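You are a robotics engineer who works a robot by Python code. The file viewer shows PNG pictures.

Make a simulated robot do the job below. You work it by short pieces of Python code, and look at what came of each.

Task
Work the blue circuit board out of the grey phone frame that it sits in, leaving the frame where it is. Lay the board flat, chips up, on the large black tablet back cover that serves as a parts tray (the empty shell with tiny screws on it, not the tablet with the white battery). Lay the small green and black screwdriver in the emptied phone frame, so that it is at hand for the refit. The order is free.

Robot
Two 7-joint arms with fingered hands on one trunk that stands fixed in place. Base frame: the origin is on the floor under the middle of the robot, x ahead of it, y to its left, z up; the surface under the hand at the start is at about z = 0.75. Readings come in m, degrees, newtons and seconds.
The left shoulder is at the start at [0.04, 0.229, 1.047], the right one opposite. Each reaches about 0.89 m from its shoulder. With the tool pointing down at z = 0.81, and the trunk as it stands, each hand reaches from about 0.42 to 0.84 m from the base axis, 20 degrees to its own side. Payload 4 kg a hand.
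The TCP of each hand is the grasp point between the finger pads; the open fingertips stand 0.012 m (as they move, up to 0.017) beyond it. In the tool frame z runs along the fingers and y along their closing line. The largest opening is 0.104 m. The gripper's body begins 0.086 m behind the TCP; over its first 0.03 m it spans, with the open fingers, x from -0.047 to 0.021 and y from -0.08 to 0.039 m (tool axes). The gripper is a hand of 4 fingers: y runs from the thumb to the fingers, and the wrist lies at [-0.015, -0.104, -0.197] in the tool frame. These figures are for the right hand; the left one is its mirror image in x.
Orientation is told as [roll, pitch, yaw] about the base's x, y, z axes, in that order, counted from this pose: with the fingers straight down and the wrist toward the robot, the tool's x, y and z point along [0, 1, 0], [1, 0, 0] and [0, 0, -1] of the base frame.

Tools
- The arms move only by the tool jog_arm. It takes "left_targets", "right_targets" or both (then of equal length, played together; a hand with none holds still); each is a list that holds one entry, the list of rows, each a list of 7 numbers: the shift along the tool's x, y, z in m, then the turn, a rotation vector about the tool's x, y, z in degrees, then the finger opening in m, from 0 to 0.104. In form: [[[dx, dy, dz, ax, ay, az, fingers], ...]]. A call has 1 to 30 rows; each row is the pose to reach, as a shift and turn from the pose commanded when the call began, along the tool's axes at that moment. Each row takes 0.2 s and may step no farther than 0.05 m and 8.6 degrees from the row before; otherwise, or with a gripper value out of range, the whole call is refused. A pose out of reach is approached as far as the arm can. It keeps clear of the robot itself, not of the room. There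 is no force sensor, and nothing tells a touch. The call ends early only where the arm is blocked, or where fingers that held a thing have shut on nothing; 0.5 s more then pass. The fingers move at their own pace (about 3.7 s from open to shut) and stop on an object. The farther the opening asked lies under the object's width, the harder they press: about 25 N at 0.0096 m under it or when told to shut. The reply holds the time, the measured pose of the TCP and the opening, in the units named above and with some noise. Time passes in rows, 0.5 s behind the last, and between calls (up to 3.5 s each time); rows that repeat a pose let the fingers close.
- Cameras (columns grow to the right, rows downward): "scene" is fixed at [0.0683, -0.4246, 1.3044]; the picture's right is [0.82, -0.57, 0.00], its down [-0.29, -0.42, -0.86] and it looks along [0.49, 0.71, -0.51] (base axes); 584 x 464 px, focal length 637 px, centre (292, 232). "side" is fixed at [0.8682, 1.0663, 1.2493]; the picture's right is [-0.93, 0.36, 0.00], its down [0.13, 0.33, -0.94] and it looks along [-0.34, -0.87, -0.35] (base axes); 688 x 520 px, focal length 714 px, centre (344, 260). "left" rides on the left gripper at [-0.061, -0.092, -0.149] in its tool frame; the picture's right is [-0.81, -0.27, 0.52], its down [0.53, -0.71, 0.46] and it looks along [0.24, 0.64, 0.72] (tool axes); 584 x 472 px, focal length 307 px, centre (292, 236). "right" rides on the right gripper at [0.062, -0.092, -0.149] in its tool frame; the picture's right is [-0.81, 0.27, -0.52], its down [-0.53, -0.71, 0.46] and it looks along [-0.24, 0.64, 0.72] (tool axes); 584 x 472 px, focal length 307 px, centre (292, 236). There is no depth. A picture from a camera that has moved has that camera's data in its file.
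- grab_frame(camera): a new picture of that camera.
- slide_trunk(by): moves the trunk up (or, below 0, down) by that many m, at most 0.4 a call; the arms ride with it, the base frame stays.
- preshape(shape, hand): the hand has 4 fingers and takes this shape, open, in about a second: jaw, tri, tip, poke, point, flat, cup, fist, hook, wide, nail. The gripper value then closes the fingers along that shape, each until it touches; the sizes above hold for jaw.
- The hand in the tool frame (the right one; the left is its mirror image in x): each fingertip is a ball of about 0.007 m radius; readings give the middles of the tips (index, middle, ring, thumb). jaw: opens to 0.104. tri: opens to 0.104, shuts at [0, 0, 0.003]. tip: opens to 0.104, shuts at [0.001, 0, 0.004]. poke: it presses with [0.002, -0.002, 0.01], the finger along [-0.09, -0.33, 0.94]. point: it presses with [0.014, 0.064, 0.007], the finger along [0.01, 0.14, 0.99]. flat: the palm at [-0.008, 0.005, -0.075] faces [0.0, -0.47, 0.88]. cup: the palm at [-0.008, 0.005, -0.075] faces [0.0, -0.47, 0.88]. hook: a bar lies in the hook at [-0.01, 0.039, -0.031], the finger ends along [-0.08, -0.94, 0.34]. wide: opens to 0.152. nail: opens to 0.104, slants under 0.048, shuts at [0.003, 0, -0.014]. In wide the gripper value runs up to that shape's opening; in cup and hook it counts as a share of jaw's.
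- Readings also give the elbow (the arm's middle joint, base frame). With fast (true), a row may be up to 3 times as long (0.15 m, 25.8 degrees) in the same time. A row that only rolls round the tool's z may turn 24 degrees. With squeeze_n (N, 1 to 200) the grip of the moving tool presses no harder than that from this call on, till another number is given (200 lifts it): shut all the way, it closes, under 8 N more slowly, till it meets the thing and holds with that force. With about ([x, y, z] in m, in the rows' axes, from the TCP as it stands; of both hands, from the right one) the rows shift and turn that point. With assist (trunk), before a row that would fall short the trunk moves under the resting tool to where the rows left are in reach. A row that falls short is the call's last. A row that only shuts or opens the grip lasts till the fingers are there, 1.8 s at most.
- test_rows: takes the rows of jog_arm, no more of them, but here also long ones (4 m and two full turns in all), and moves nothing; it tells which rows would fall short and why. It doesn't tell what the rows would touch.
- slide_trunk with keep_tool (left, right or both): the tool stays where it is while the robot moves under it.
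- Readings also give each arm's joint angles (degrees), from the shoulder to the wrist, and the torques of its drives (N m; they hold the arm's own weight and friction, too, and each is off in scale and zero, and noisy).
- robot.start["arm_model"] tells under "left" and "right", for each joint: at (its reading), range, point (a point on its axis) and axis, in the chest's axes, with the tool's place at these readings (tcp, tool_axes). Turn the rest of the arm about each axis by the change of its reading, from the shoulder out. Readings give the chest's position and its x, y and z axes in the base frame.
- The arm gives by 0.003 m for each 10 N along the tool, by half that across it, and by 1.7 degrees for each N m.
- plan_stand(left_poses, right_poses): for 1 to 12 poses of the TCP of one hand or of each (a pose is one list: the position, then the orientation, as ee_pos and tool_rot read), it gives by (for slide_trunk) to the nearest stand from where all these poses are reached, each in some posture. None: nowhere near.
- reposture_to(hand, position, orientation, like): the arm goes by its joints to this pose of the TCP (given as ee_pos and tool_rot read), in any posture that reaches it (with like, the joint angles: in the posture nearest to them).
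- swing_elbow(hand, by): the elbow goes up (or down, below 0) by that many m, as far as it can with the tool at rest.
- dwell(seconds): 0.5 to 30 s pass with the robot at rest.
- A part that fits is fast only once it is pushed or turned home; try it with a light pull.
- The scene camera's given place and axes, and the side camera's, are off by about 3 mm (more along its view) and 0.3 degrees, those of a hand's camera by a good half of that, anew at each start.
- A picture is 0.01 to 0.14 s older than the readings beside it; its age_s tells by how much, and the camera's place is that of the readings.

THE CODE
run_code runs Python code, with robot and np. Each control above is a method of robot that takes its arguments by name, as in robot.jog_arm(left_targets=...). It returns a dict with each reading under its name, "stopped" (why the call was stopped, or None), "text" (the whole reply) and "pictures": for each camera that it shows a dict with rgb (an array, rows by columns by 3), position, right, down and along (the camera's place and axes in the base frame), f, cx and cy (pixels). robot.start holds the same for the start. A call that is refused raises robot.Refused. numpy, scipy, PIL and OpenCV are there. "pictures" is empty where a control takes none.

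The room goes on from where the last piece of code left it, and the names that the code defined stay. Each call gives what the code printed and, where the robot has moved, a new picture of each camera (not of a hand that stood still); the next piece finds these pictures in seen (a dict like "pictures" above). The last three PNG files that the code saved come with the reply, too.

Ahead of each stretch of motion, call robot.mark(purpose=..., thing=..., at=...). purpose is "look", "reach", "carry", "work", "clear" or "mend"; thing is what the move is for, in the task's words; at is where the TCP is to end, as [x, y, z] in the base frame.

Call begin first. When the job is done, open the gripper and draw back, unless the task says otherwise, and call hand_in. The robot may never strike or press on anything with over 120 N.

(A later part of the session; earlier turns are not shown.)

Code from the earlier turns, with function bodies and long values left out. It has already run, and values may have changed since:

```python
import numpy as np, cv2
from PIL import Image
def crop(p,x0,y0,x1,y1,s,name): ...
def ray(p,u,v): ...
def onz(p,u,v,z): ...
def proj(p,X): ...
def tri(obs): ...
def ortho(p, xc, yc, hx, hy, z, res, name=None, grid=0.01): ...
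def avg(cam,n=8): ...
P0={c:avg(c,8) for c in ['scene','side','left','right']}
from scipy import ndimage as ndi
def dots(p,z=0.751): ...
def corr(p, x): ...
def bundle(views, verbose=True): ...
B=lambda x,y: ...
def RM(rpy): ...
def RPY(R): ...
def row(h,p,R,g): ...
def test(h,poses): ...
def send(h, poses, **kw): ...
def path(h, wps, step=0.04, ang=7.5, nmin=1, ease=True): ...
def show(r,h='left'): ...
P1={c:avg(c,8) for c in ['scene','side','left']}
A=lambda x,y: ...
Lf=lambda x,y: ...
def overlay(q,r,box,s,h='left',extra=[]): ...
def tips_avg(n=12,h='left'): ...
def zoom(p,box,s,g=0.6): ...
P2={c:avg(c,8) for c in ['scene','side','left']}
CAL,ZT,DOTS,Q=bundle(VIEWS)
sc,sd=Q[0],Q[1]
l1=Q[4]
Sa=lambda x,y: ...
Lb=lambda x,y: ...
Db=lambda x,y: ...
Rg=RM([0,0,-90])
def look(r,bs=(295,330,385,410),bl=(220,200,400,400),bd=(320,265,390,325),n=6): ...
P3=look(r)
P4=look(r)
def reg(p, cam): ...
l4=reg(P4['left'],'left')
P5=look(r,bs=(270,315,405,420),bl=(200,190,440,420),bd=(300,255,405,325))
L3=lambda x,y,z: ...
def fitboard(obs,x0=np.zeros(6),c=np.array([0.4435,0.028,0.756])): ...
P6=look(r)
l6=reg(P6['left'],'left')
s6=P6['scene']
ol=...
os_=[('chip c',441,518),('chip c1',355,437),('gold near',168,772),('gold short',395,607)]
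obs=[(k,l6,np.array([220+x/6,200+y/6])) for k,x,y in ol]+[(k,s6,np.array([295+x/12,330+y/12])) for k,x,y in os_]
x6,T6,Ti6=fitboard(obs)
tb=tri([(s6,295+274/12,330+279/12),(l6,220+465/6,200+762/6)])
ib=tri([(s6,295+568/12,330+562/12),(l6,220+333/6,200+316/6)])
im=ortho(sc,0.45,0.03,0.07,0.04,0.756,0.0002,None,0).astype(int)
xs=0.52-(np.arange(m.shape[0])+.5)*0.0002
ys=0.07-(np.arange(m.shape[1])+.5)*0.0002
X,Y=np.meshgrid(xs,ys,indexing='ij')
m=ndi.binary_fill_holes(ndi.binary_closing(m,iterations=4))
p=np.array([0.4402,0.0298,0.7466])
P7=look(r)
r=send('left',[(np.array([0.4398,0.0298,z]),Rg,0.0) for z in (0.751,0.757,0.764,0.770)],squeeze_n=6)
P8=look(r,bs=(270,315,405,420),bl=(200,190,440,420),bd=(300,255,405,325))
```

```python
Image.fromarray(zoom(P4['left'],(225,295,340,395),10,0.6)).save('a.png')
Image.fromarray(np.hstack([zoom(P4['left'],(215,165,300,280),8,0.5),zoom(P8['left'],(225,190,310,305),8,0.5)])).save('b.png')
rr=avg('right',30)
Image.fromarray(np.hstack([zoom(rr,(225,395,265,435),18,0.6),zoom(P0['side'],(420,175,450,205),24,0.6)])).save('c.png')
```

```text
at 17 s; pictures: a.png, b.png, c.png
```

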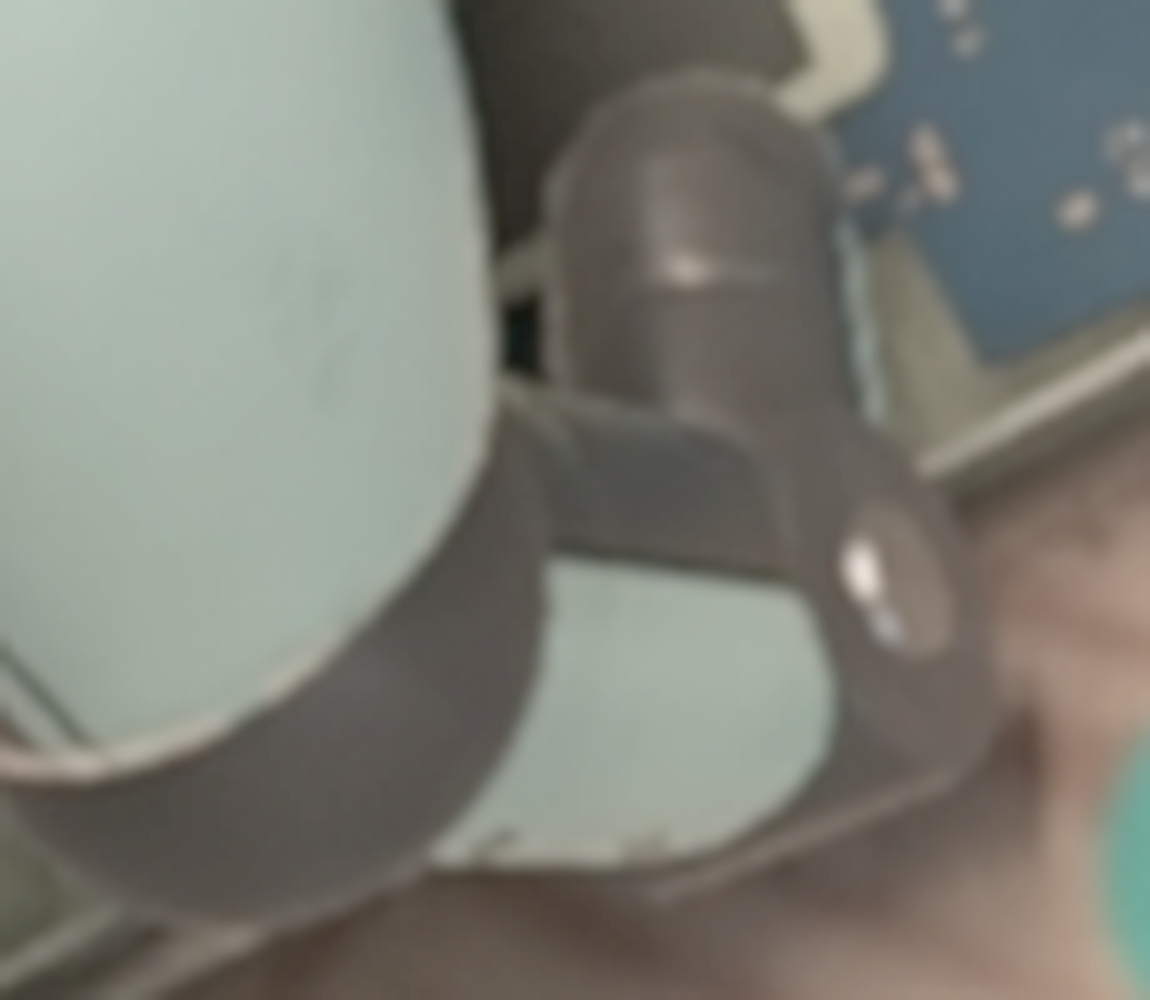

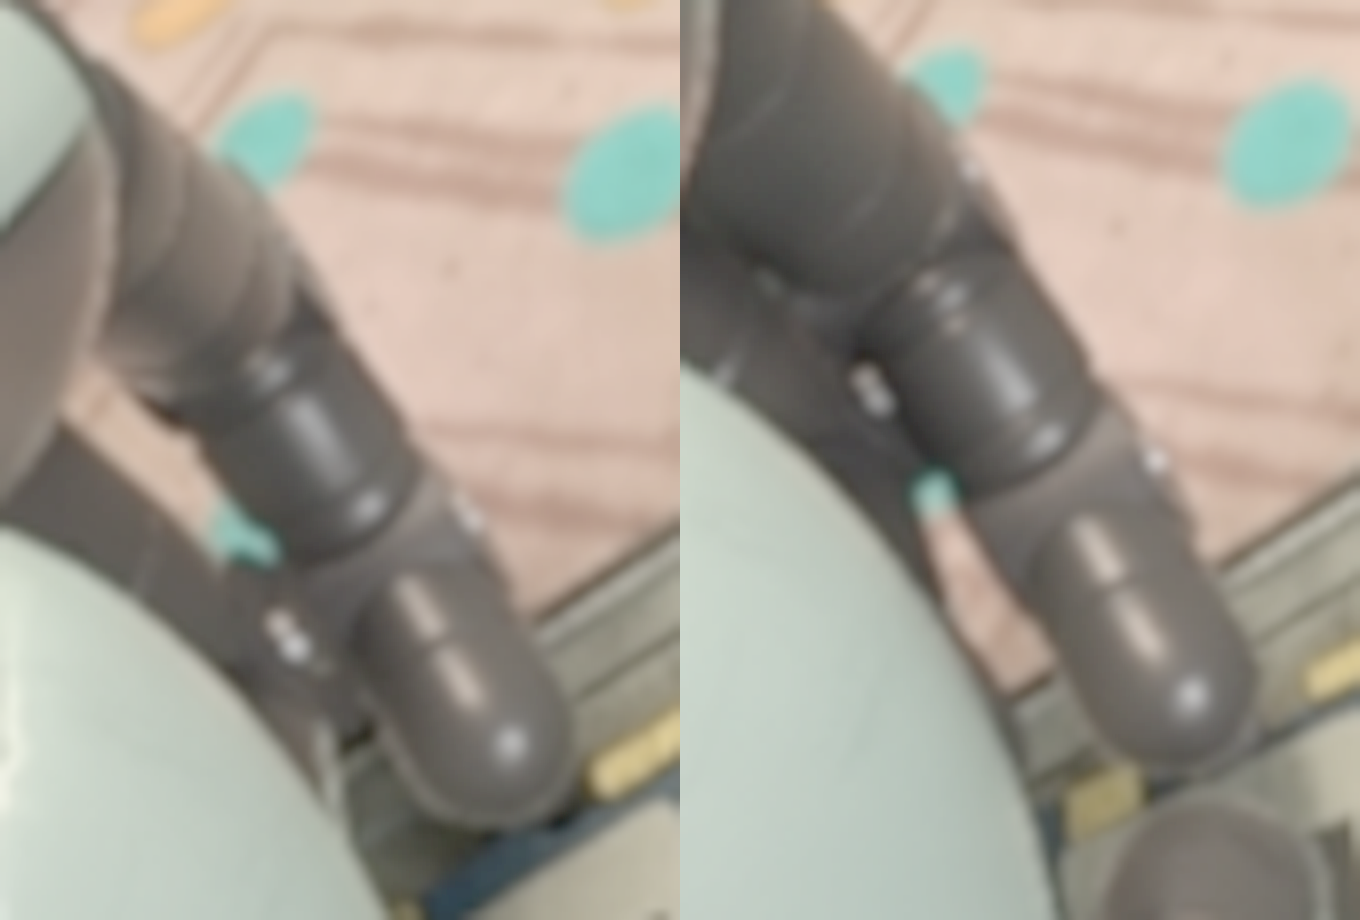

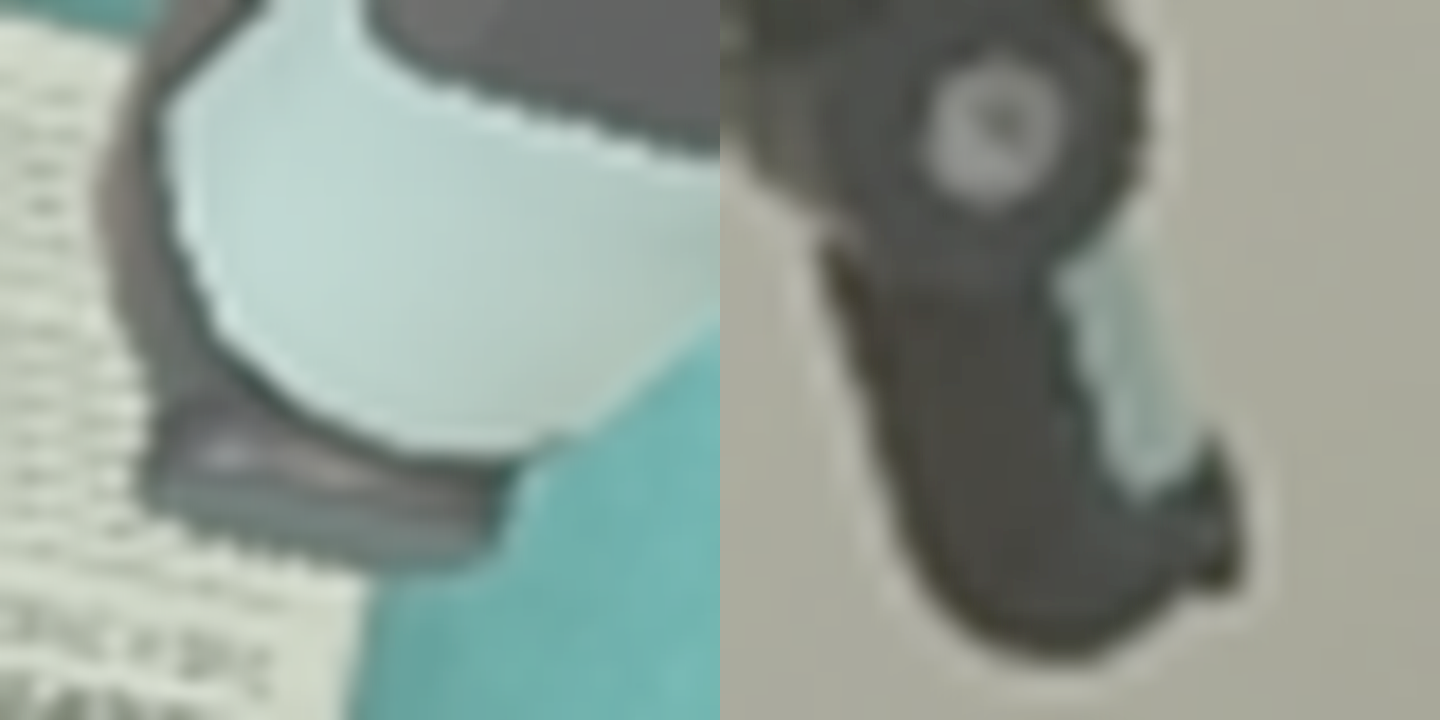

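```python
def plane(p,a,b):
    n=np.cross(ray(p,*a)[1],ray(p,*b)[1]); return n/np.linalg.norm(n)
def linedir(*ns):
    v=np.linalg.svd(np.array(ns))[2][-1]; v=v*np.sign(v[np.abs(v).argmax()]); return v
# thumb knuckle axis
n1=plane(l4,(225+66.0,295+89.8),(225+94.5,295+78.5))
n2=plane(P1s:=corr(P1['side'],CAL['side']),(315+(1232-770)/10,215+63.8),(315+(1332-770)/10,215+62.2))
n1b=plane(l1,(220+340/5,180+1150/5),(220+520/5,180+1090/5))
print('thumb axis',linedir(n1,[0,0,1]),linedir(n1b,n2),linedir(n1b,[0,0,1]))
# index knuckle axis
n3=plane(P4['scene'],(295+790/12,330+645/12),(295+915/12,330+555/12))
print('index axis',linedir(n3,[0,0,1]))
# index distal link direction from the highlight and the outline
n4=plane(l4,(215+405/8,165+575/8),(215+475/8,165+700/8))
for sl in (8,12,16):
    d=np.array([0,np.cos(np.radians(sl)),-np.sin(np.radians(sl))]); print('index yaw at slope',sl,np.degrees(-n4@d/n4[0]))
n5=plane(l4,(225+84.5,295+22.5),(225+87.7,295+42.0))
for sl in (4,8,12):
    d=np.array([0,-np.cos(np.radians(sl)),-np.sin(np.radians(sl))]); print('thumb yaw at slope',sl,np.degrees(-n5@d/n5[0]))
print('PIP pin',tri([(P4['scene'],295+762/12,330+582/12),(l4,215+287/8,165+243/8)]))
l8=reg(P8['left'],'left'); s8=P8['scene']
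ol=[('notch corner',505,609),('near corner',762,512),('chip c',434,409),('chip c1',456,493),('gold near',661,234),('gold long',456,322),('gold short',490,344),('kink',600,560),('sim c',523,340)]
os_=[('notch corner',375,367),('near corner',148,440),('chip c',492,488),('chip c1',447,428),('gold near',279,631),('gold long',500,557),('gold short',449,542)]
obs=[(k,l8,np.array([200+x/4,190+y/4])) for k,x,y in ol]+[(k,s8,np.array([270+x/8,315+y/8])) for k,x,y in os_]
x8,T8,Ti8=fitboard(obs)
Image.fromarray(np.hstack([ortho(l8,0.45,0.03,0.08,0.045,0.756,0.00016),ortho(s8,0.45,0.03,0.08,0.045,0.756,0.00016)])).save('a.png')
```

```text
thumb axis [ 0.9962 -0.0875  0.    ] [ 0.9906 -0.1206 -0.0643] [ 0.9941 -0.1088  0.    ]
index axis [0.9902 0.1398 0.    ]
index yaw at slope 8 -6.732406812199874
index yaw at slope 12 -5.431418887020183
index yaw at slope 16 -4.1039696349872505
thumb yaw at slope 4 -8.973974159076846
thumb yaw at slope 8 -6.972599701033487
thumb yaw at slope 12 -4.937255438129963
PIP pin (array([ 0.4363, -0.0221,  0.7882]), [0.0002191838224426934, 0.00021918382244273473])
reg 10 [ 0.0008 -0.0001  0.0002  0.0024  0.0011  0.0018]
shift [-0.0023  0.0006 -0.0006] rot [ 1.6974  0.0536 -6.5577] rms 0.3738871380911942
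at 17 s; pictures: a.png
```

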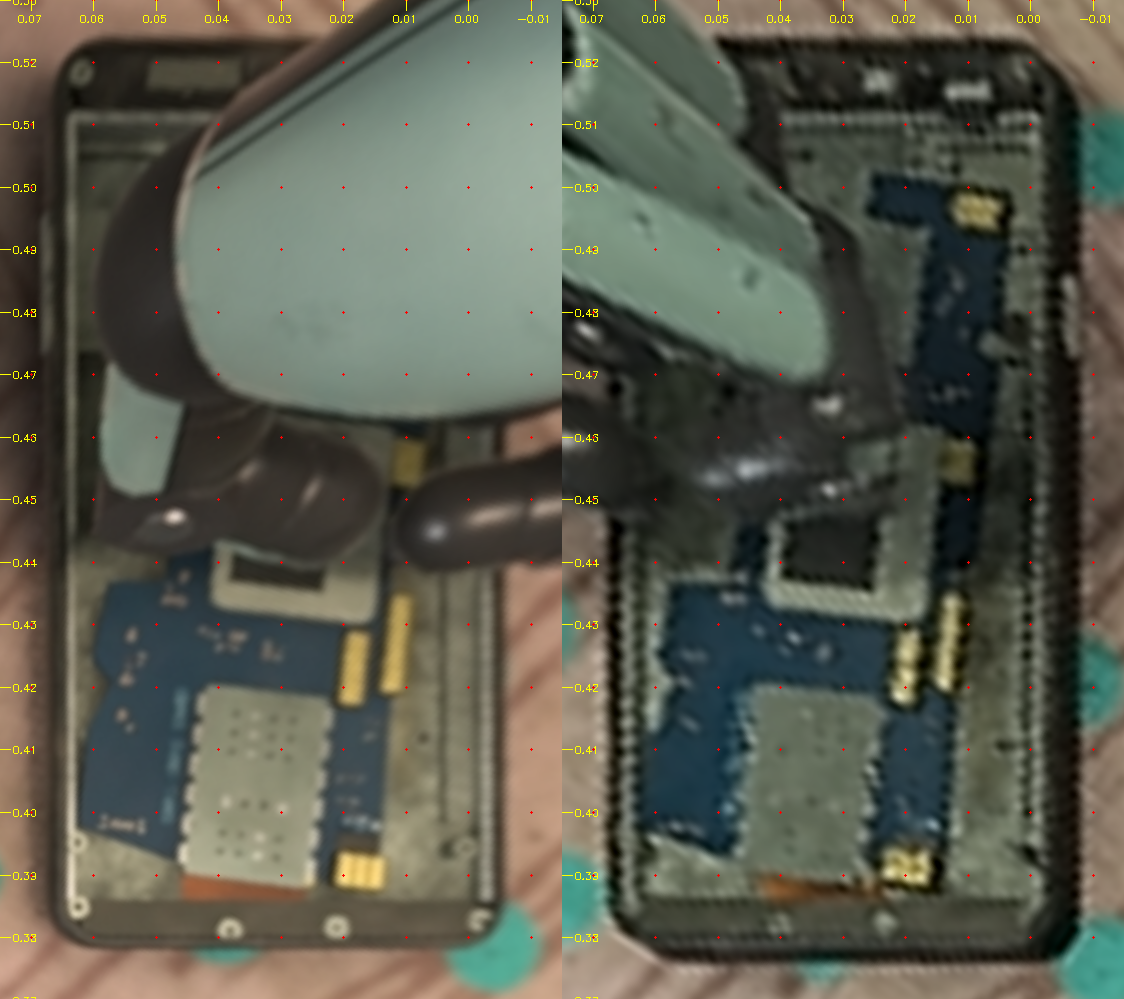

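```python
g=T8([0.412,0.0295,0.756]); print(g)
robot.mark(purpose='mend',thing='blue circuit board',at=[0.4125,0.0342,0.750])
Rg2=RM([0,0,-96.5])
ps=path('left',[([0.4165,0.0338,0.764],[0,0,-96],0.028),([0.4125,0.0342,0.755],[0,0,-96.5],0.028)],step=0.009,nmin=5)
ps=[(p,R,0.028) for p,R,_ in ps]+[(np.array([0.4125,0.0342,z]),Rg2,0.028) for z in (0.751,0.7484)]
r=send('left',ps,squeeze_n=5); show(r); R9=r
P9=look(r,bs=(275,335,365,415))
```

```text
[0.4101 0.0336 0.7555]
t 19.1 pos [0.4123 0.0339 0.7492] rot [0.1, -0.1, -96.4] gap 0.0272 cmd [0.4125 0.0342 0.7484]
 tips tool [[-0.0027, 0.0215, -0.0138], [0.009, -0.0034, -0.0472], [0.0256, -0.0068, -0.0558], [-0.0018, -0.0216, -0.0152]]
 tips base [[0.4072, 0.0129, 0.763], [0.4216, 0.0364, 0.7964], [0.4384, 0.0379, 0.805], [0.4129, 0.0556, 0.7644]]
 q [45.0, 31.8, -51.3, 114.8, 77.2, -80.9, -30.9] tau [15.29, 1.51, 5.98, 2.73, 0.44, 0.61, 0.08] elbow [0.2681, 0.3904, 0.8423] chest [0.0145, 0.0004, 1.0463]
at 19 s; pictures: scene, left, side, a.png, b.png, c.png
```

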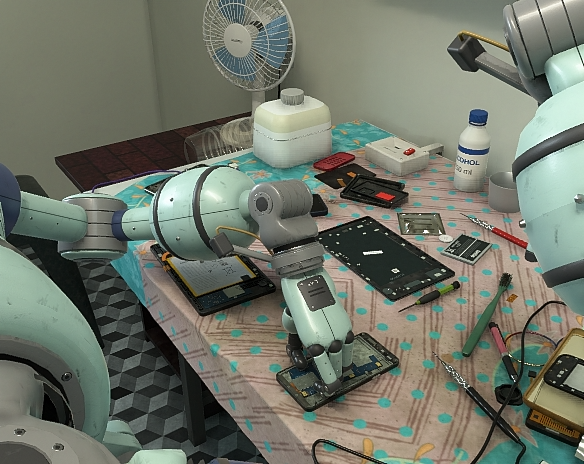

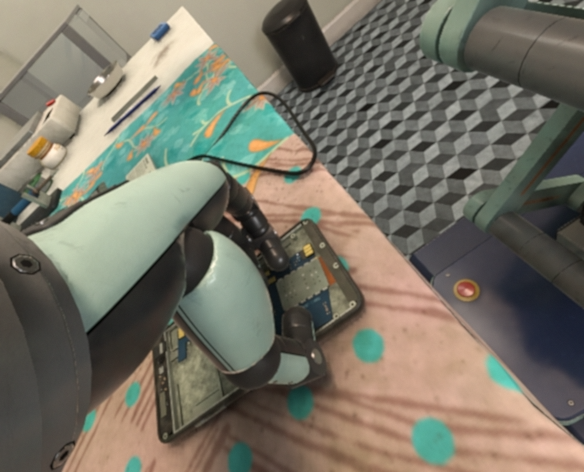

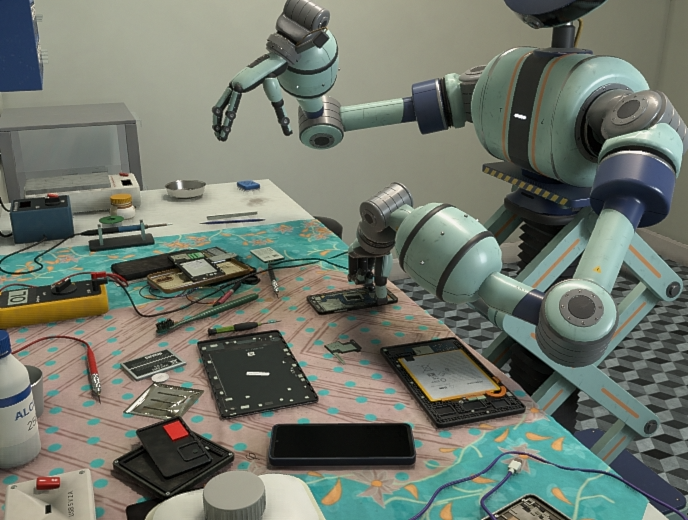

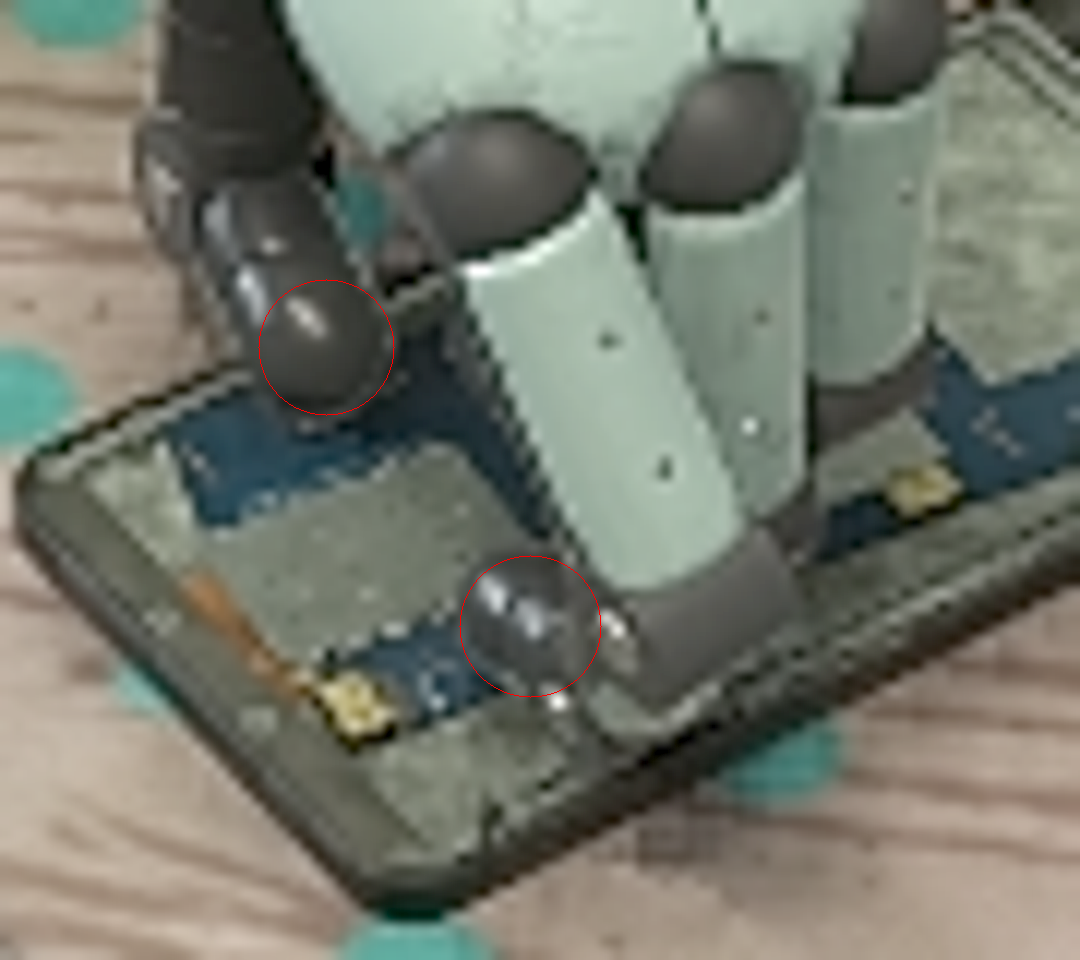

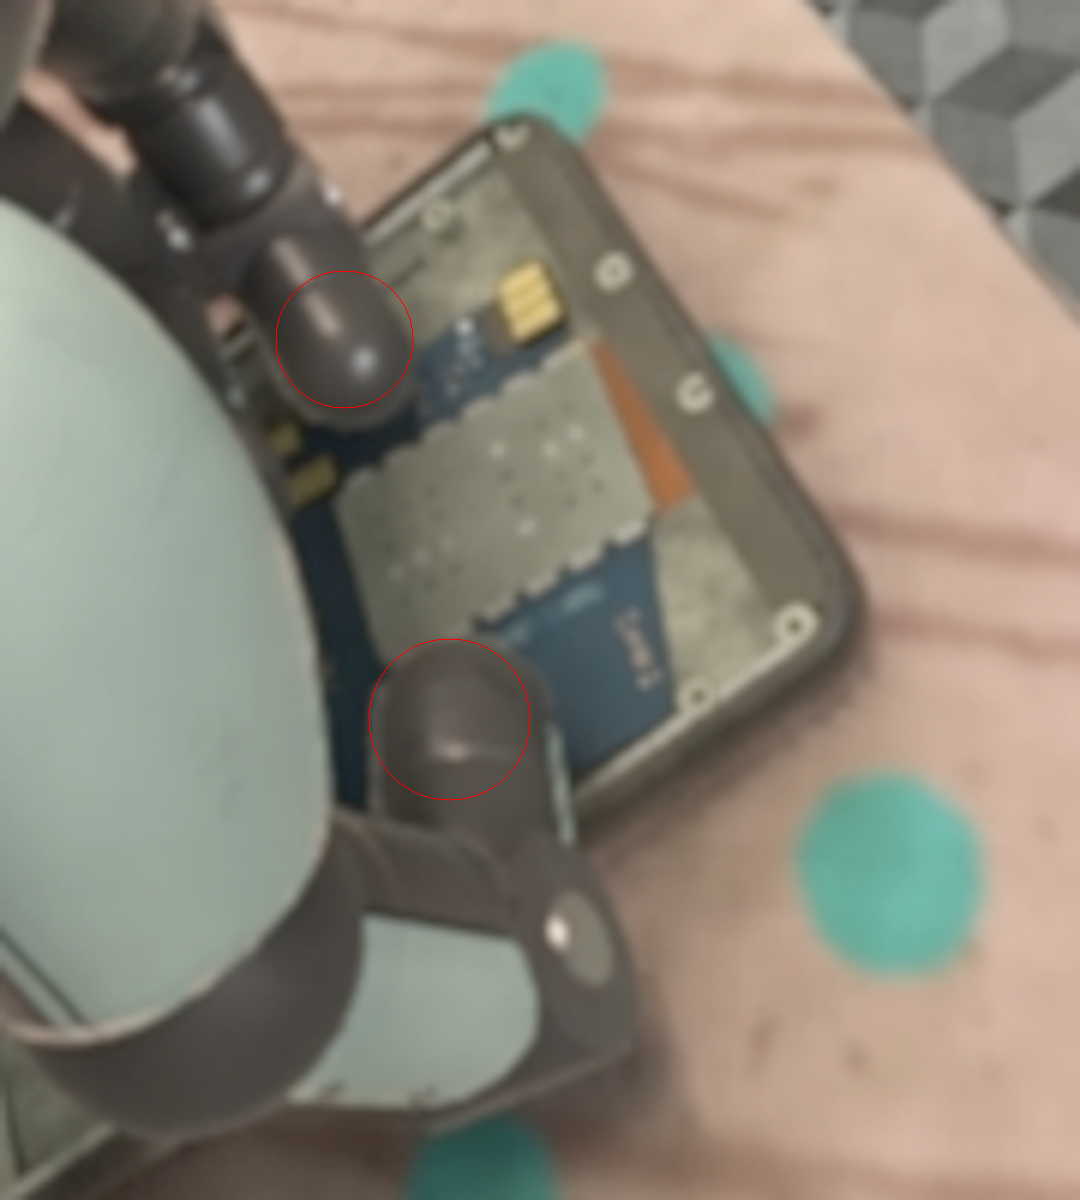

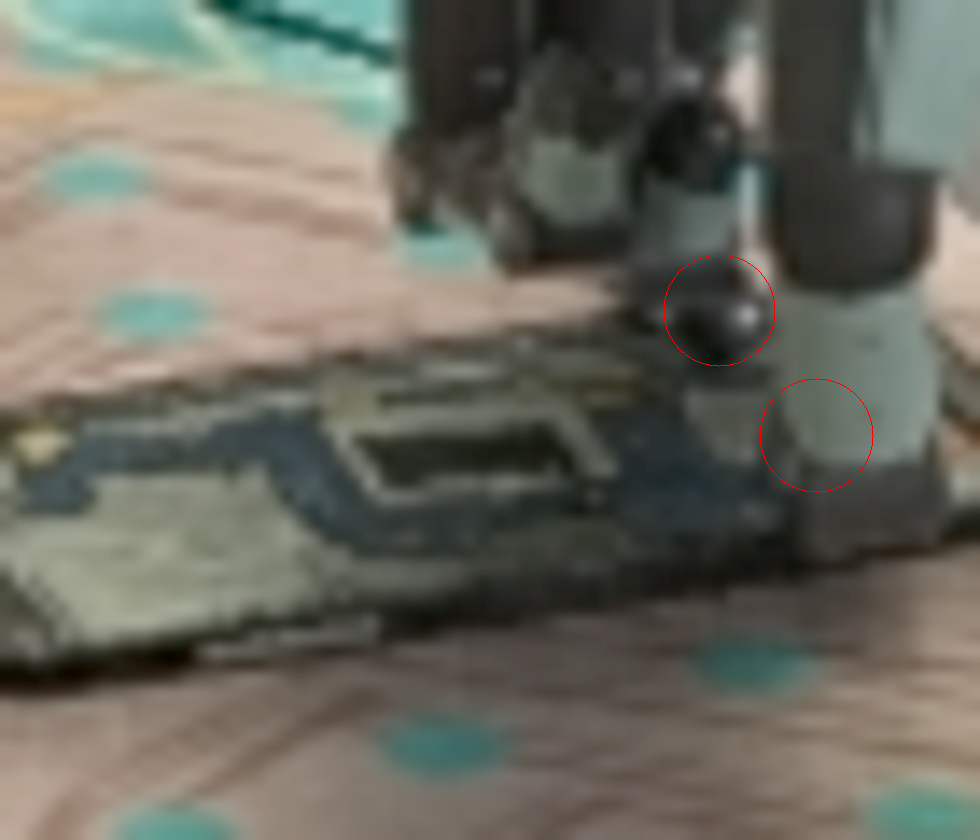

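```python
robot.mark(purpose='reach',thing='blue circuit board',at=[0.4125,0.0342,0.749])
p=np.array([0.4125,0.0342,0.7477])
r=send('left',[(p,Rg2,0.0),(p,Rg2,0.0)],squeeze_n=5); show(r); R10=r
P10=look(r,bs=(275,335,365,415))
```

```text
t 20.8 pos [0.4121 0.0321 0.7491] rot [0.1, -0.2, -96.4] gap 0.0141 cmd [0.4125 0.0342 0.7477]
 tips tool [[-0.003, 0.0128, -0.014], [0.0088, -0.0032, -0.0539], [0.0249, -0.0071, -0.0633], [-0.0031, -0.0158, -0.0148]]
 tips base [[0.4077, 0.0198, 0.7631], [0.4211, 0.0345, 0.803], [0.4376, 0.0366, 0.8124], [0.4108, 0.0482, 0.7638]]
 q [45.0, 31.7, -51.4, 114.8, 77.1, -80.8, -30.8] tau [14.07, 2.42, 5.97, 2.8, 0.38, 0.18, 0.08] elbow [0.2681, 0.3904, 0.8423] chest [0.0143, 0.0003, 1.0463]
at 21 s; pictures: scene, left, side, a.png, b.png, c.png
```

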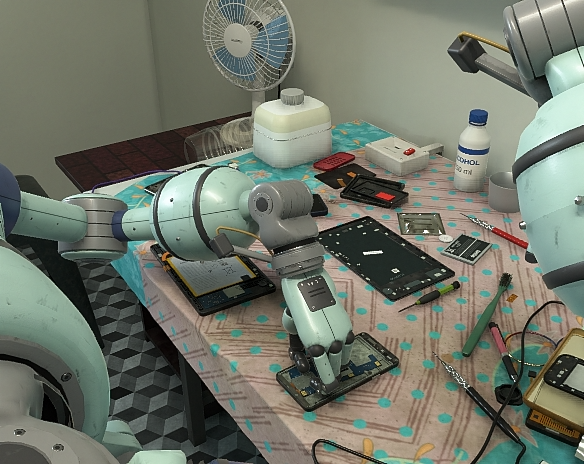

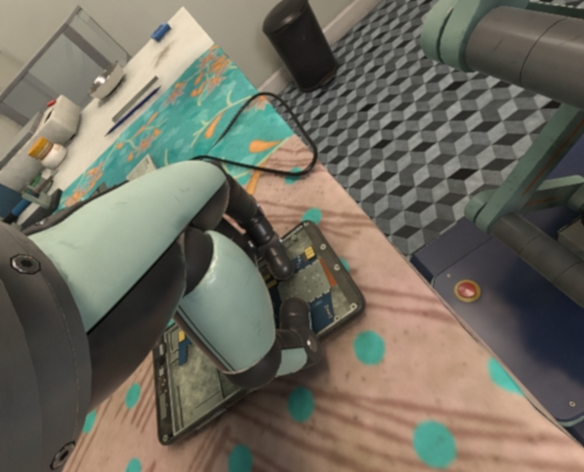

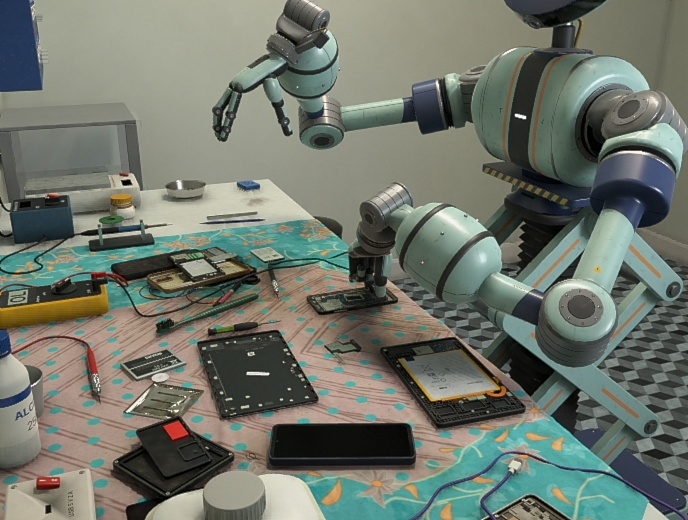

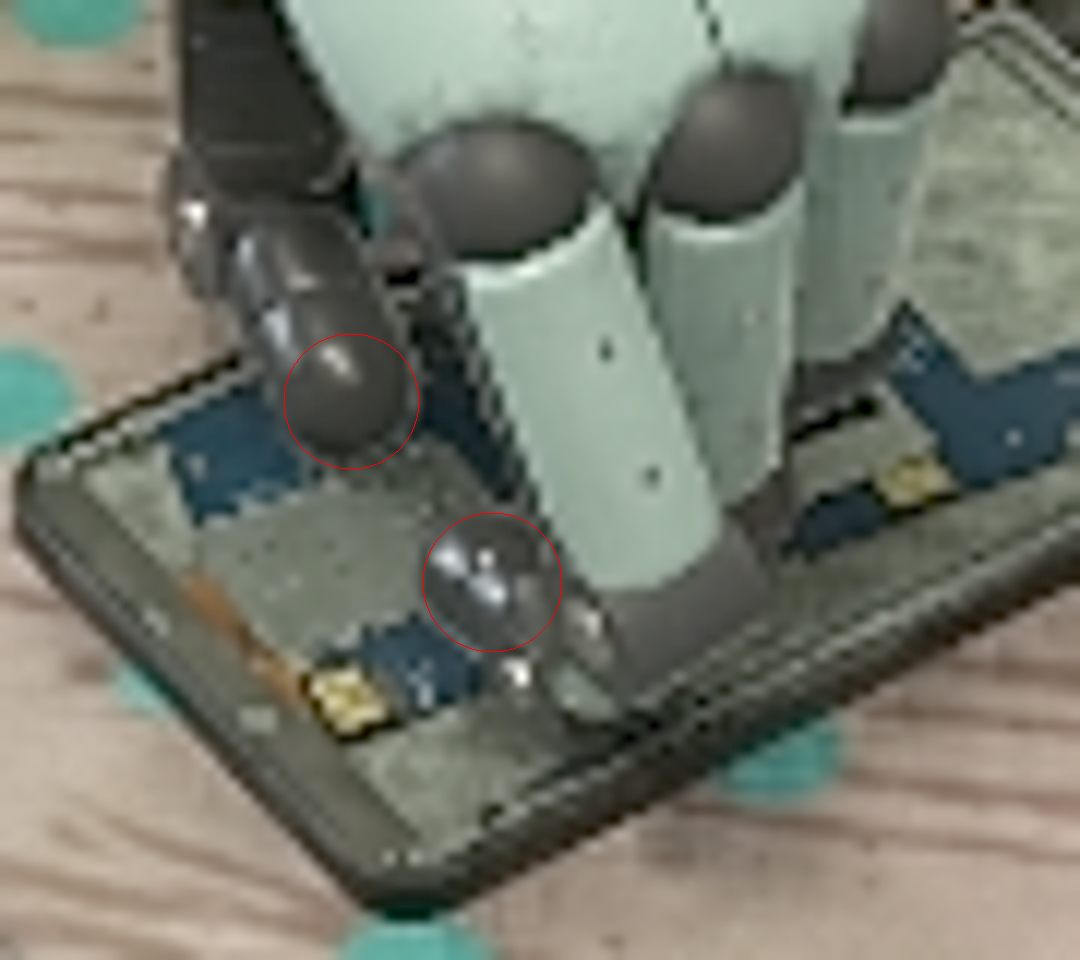

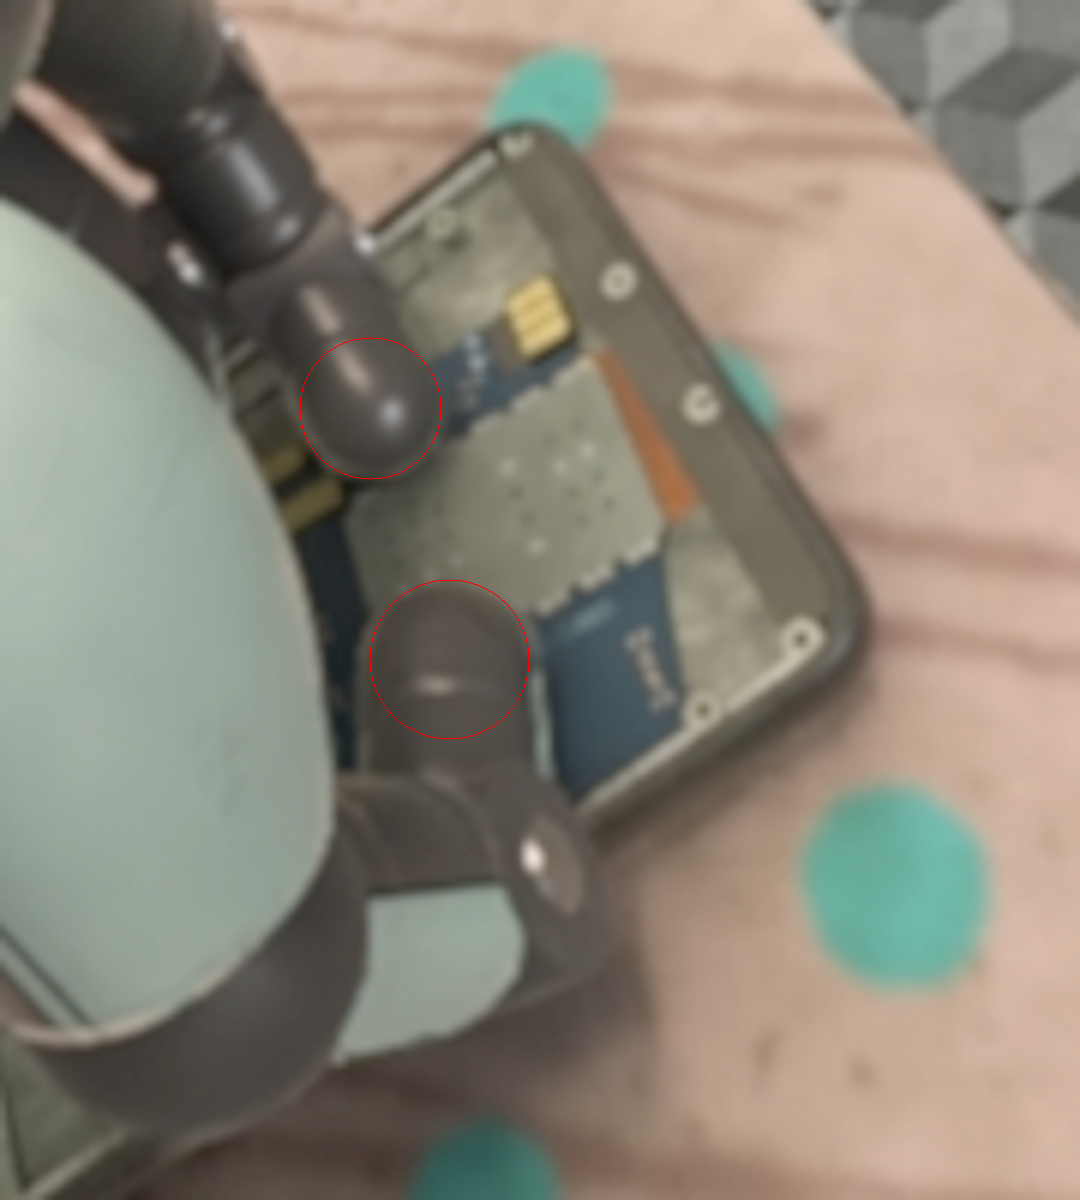

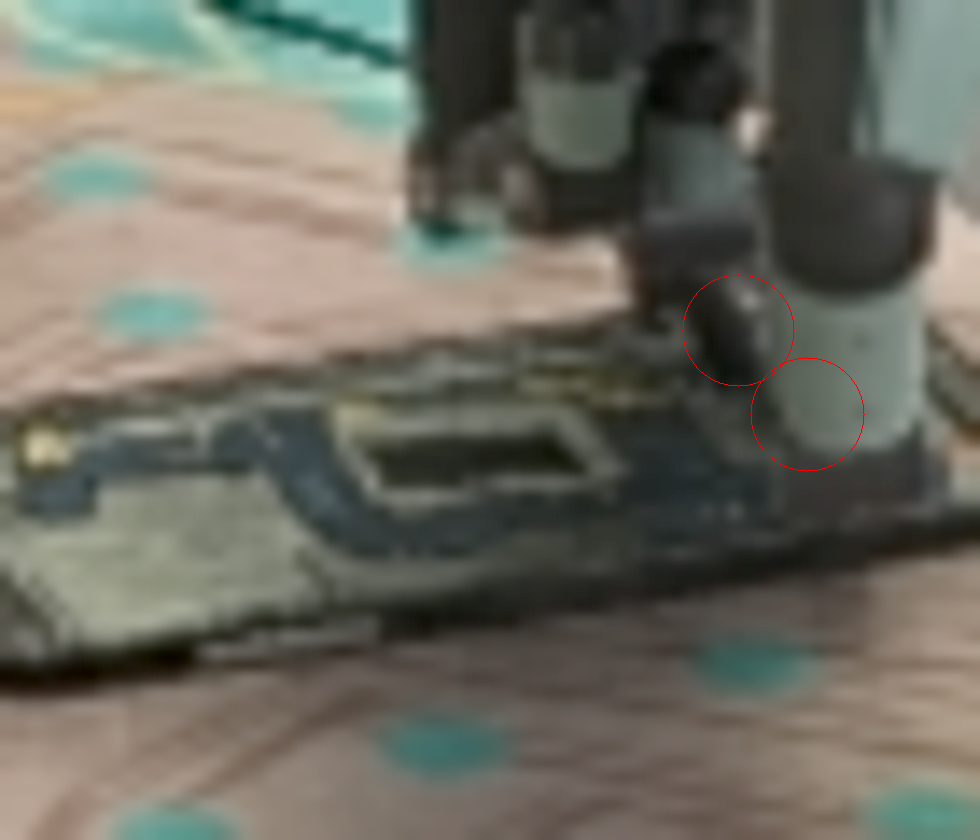

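```python
robot.mark(purpose='carry',thing='blue circuit board',at=[0.4125,0.0335,0.764])
r=send('left',[(np.array([0.4127,0.0333,z]),Rg2,0.0) for z in (0.750,0.753,0.758,0.764)],squeeze_n=5); show(r); R11=r
P11=look(r,bs=(270,315,405,420),bl=(140,190,400,450),bd=(300,255,405,325))
```

```text
STOPPED stopped in row 4 (left hand): the held thing left the tool; the commanded pose is now the measured one
t 22.1 pos [0.4116 0.0325 0.7634] rot [0.1, -0.1, -96.4] gap 0.0011 cmd [0.4116 0.0325 0.7634]
 tips tool [[-0.0037, 0.0055, -0.0144], [0.008, -0.0041, -0.0465], [0.0251, -0.0075, -0.0542], [-0.003, -0.01, -0.0149]]
 tips base [[0.4073, 0.0275, 0.7778], [0.4199, 0.0358, 0.8099], [0.4373, 0.0373, 0.8176], [0.4097, 0.0428, 0.7783]]
 q [46.5, 31.4, -50.7, 115.5, 78.2, -82.2, -29.4] tau [16.22, 0.59, 6.61, 3.04, 0.63, 0.62, 0.21] elbow [0.2749, 0.388, 0.851] chest [0.0146, 0.0004, 1.0463]
at 22 s; pictures: scene, left, side, a.png, b.png, c.png
```

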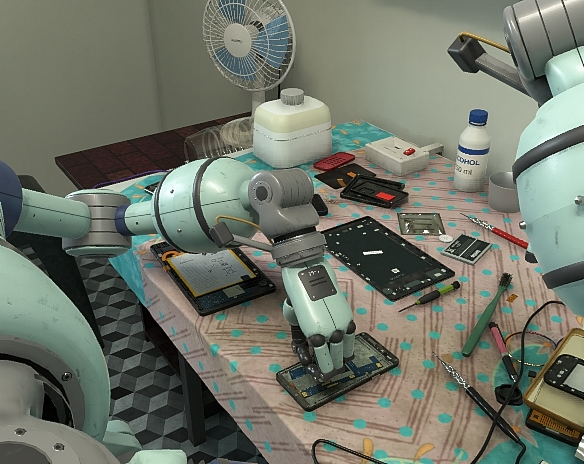

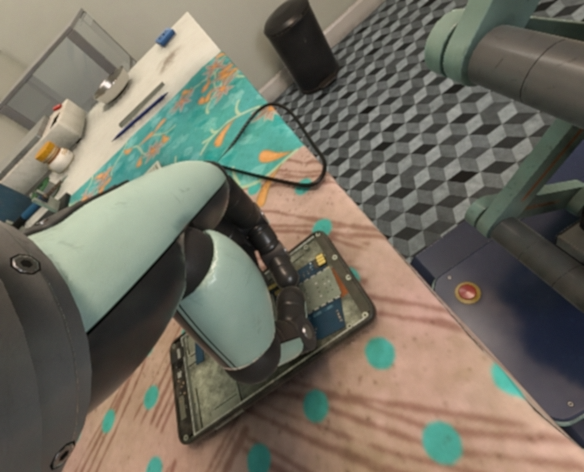

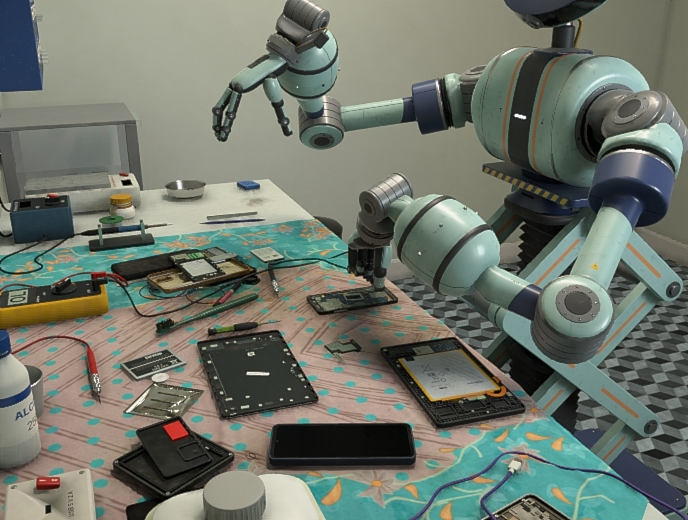

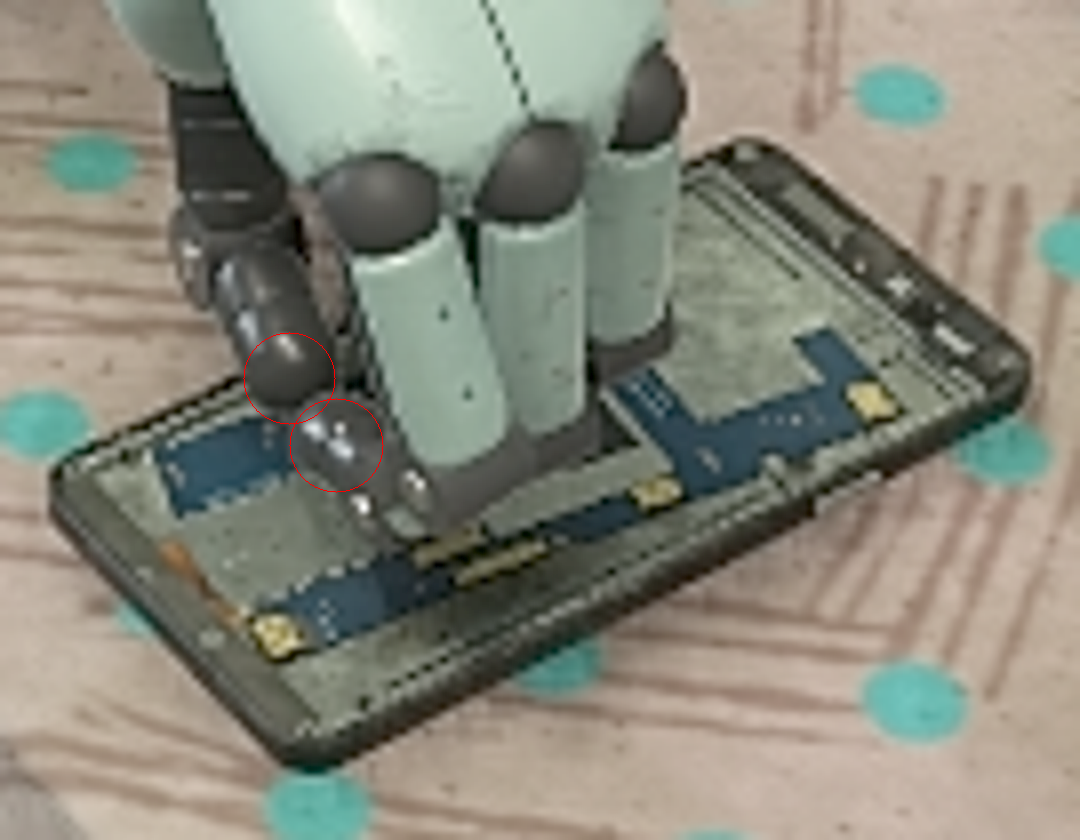

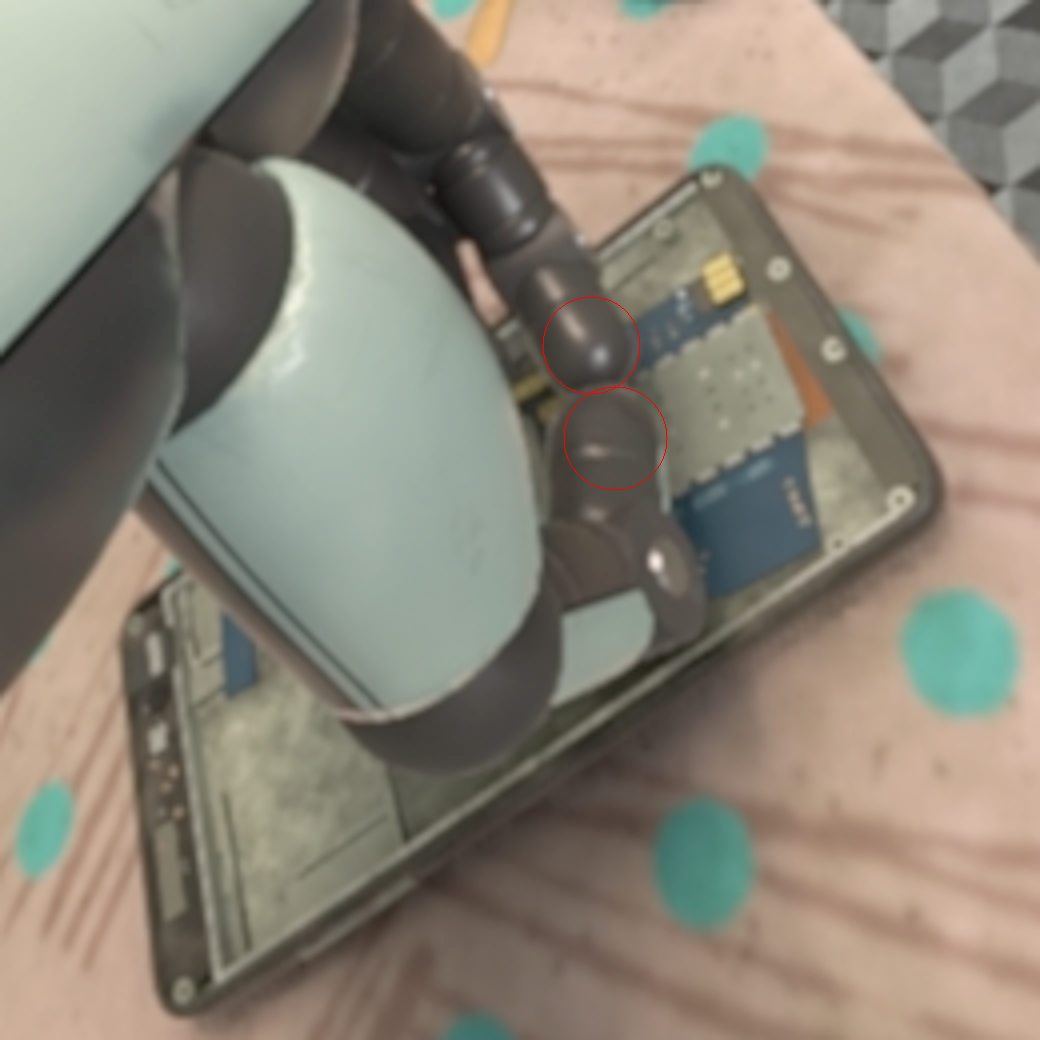

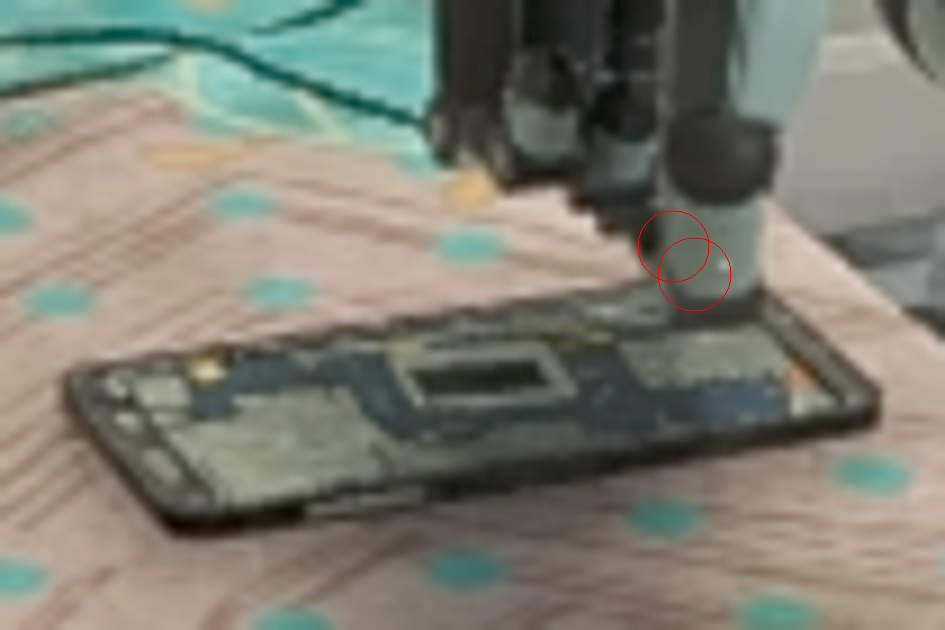

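```python
seq=[('P2 free.041',P2),('P3 press.041',P3),('P6 free.036',P6),('P4 grip press',P4),('P7 grip press+',P7),('P5 grip lifted',P5),('P9 press.027',P9),('P10 grip.014',P10),('P11 shut',P11)]
def tile(box,s,g=0.6,cam='left',seq=seq,ncol=5):
    ims=[]
    for n,Pn in seq:
        im=np.ascontiguousarray(zoom(Pn[cam],box,s,g))
        for u in range(box[0],box[2],10):
            for v in range(box[1],box[3],10): cv2.circle(im,((u-box[0])*s,(v-box[1])*s),1,(255,0,0),-1)
        cv2.putText(im,n,(4,14),0,0.5,(255,255,0),1); ims.append(im)
    while len(ims)%ncol: ims.append(np.zeros_like(ims[0]))
    return np.vstack([np.hstack(ims[i:i+ncol]) for i in range(0,len(ims),ncol)])
Image.fromarray(tile((270,285,330,385),5)).save('a.png')
Image.fromarray(tile((240,205,305,295),5)).save('b.png')
def diffim(a,b,box,s):
    A_=zoom(a['left'],box,s,0.6).mean(2);B_=zoom(b['left'],box,s,0.6).mean(2)
    return np.stack([A_,B_,B_],-1).astype(np.uint8)
Image.fromarray(np.hstack([diffim(P4,P5,(235,200,335,390),5),diffim(P3,P2,(235,200,335,390),5),diffim(P7,P4,(235,200,335,390),5)])).save('c.png')
```

```text
at 22 s; pictures: a.png, b.png, c.png
```

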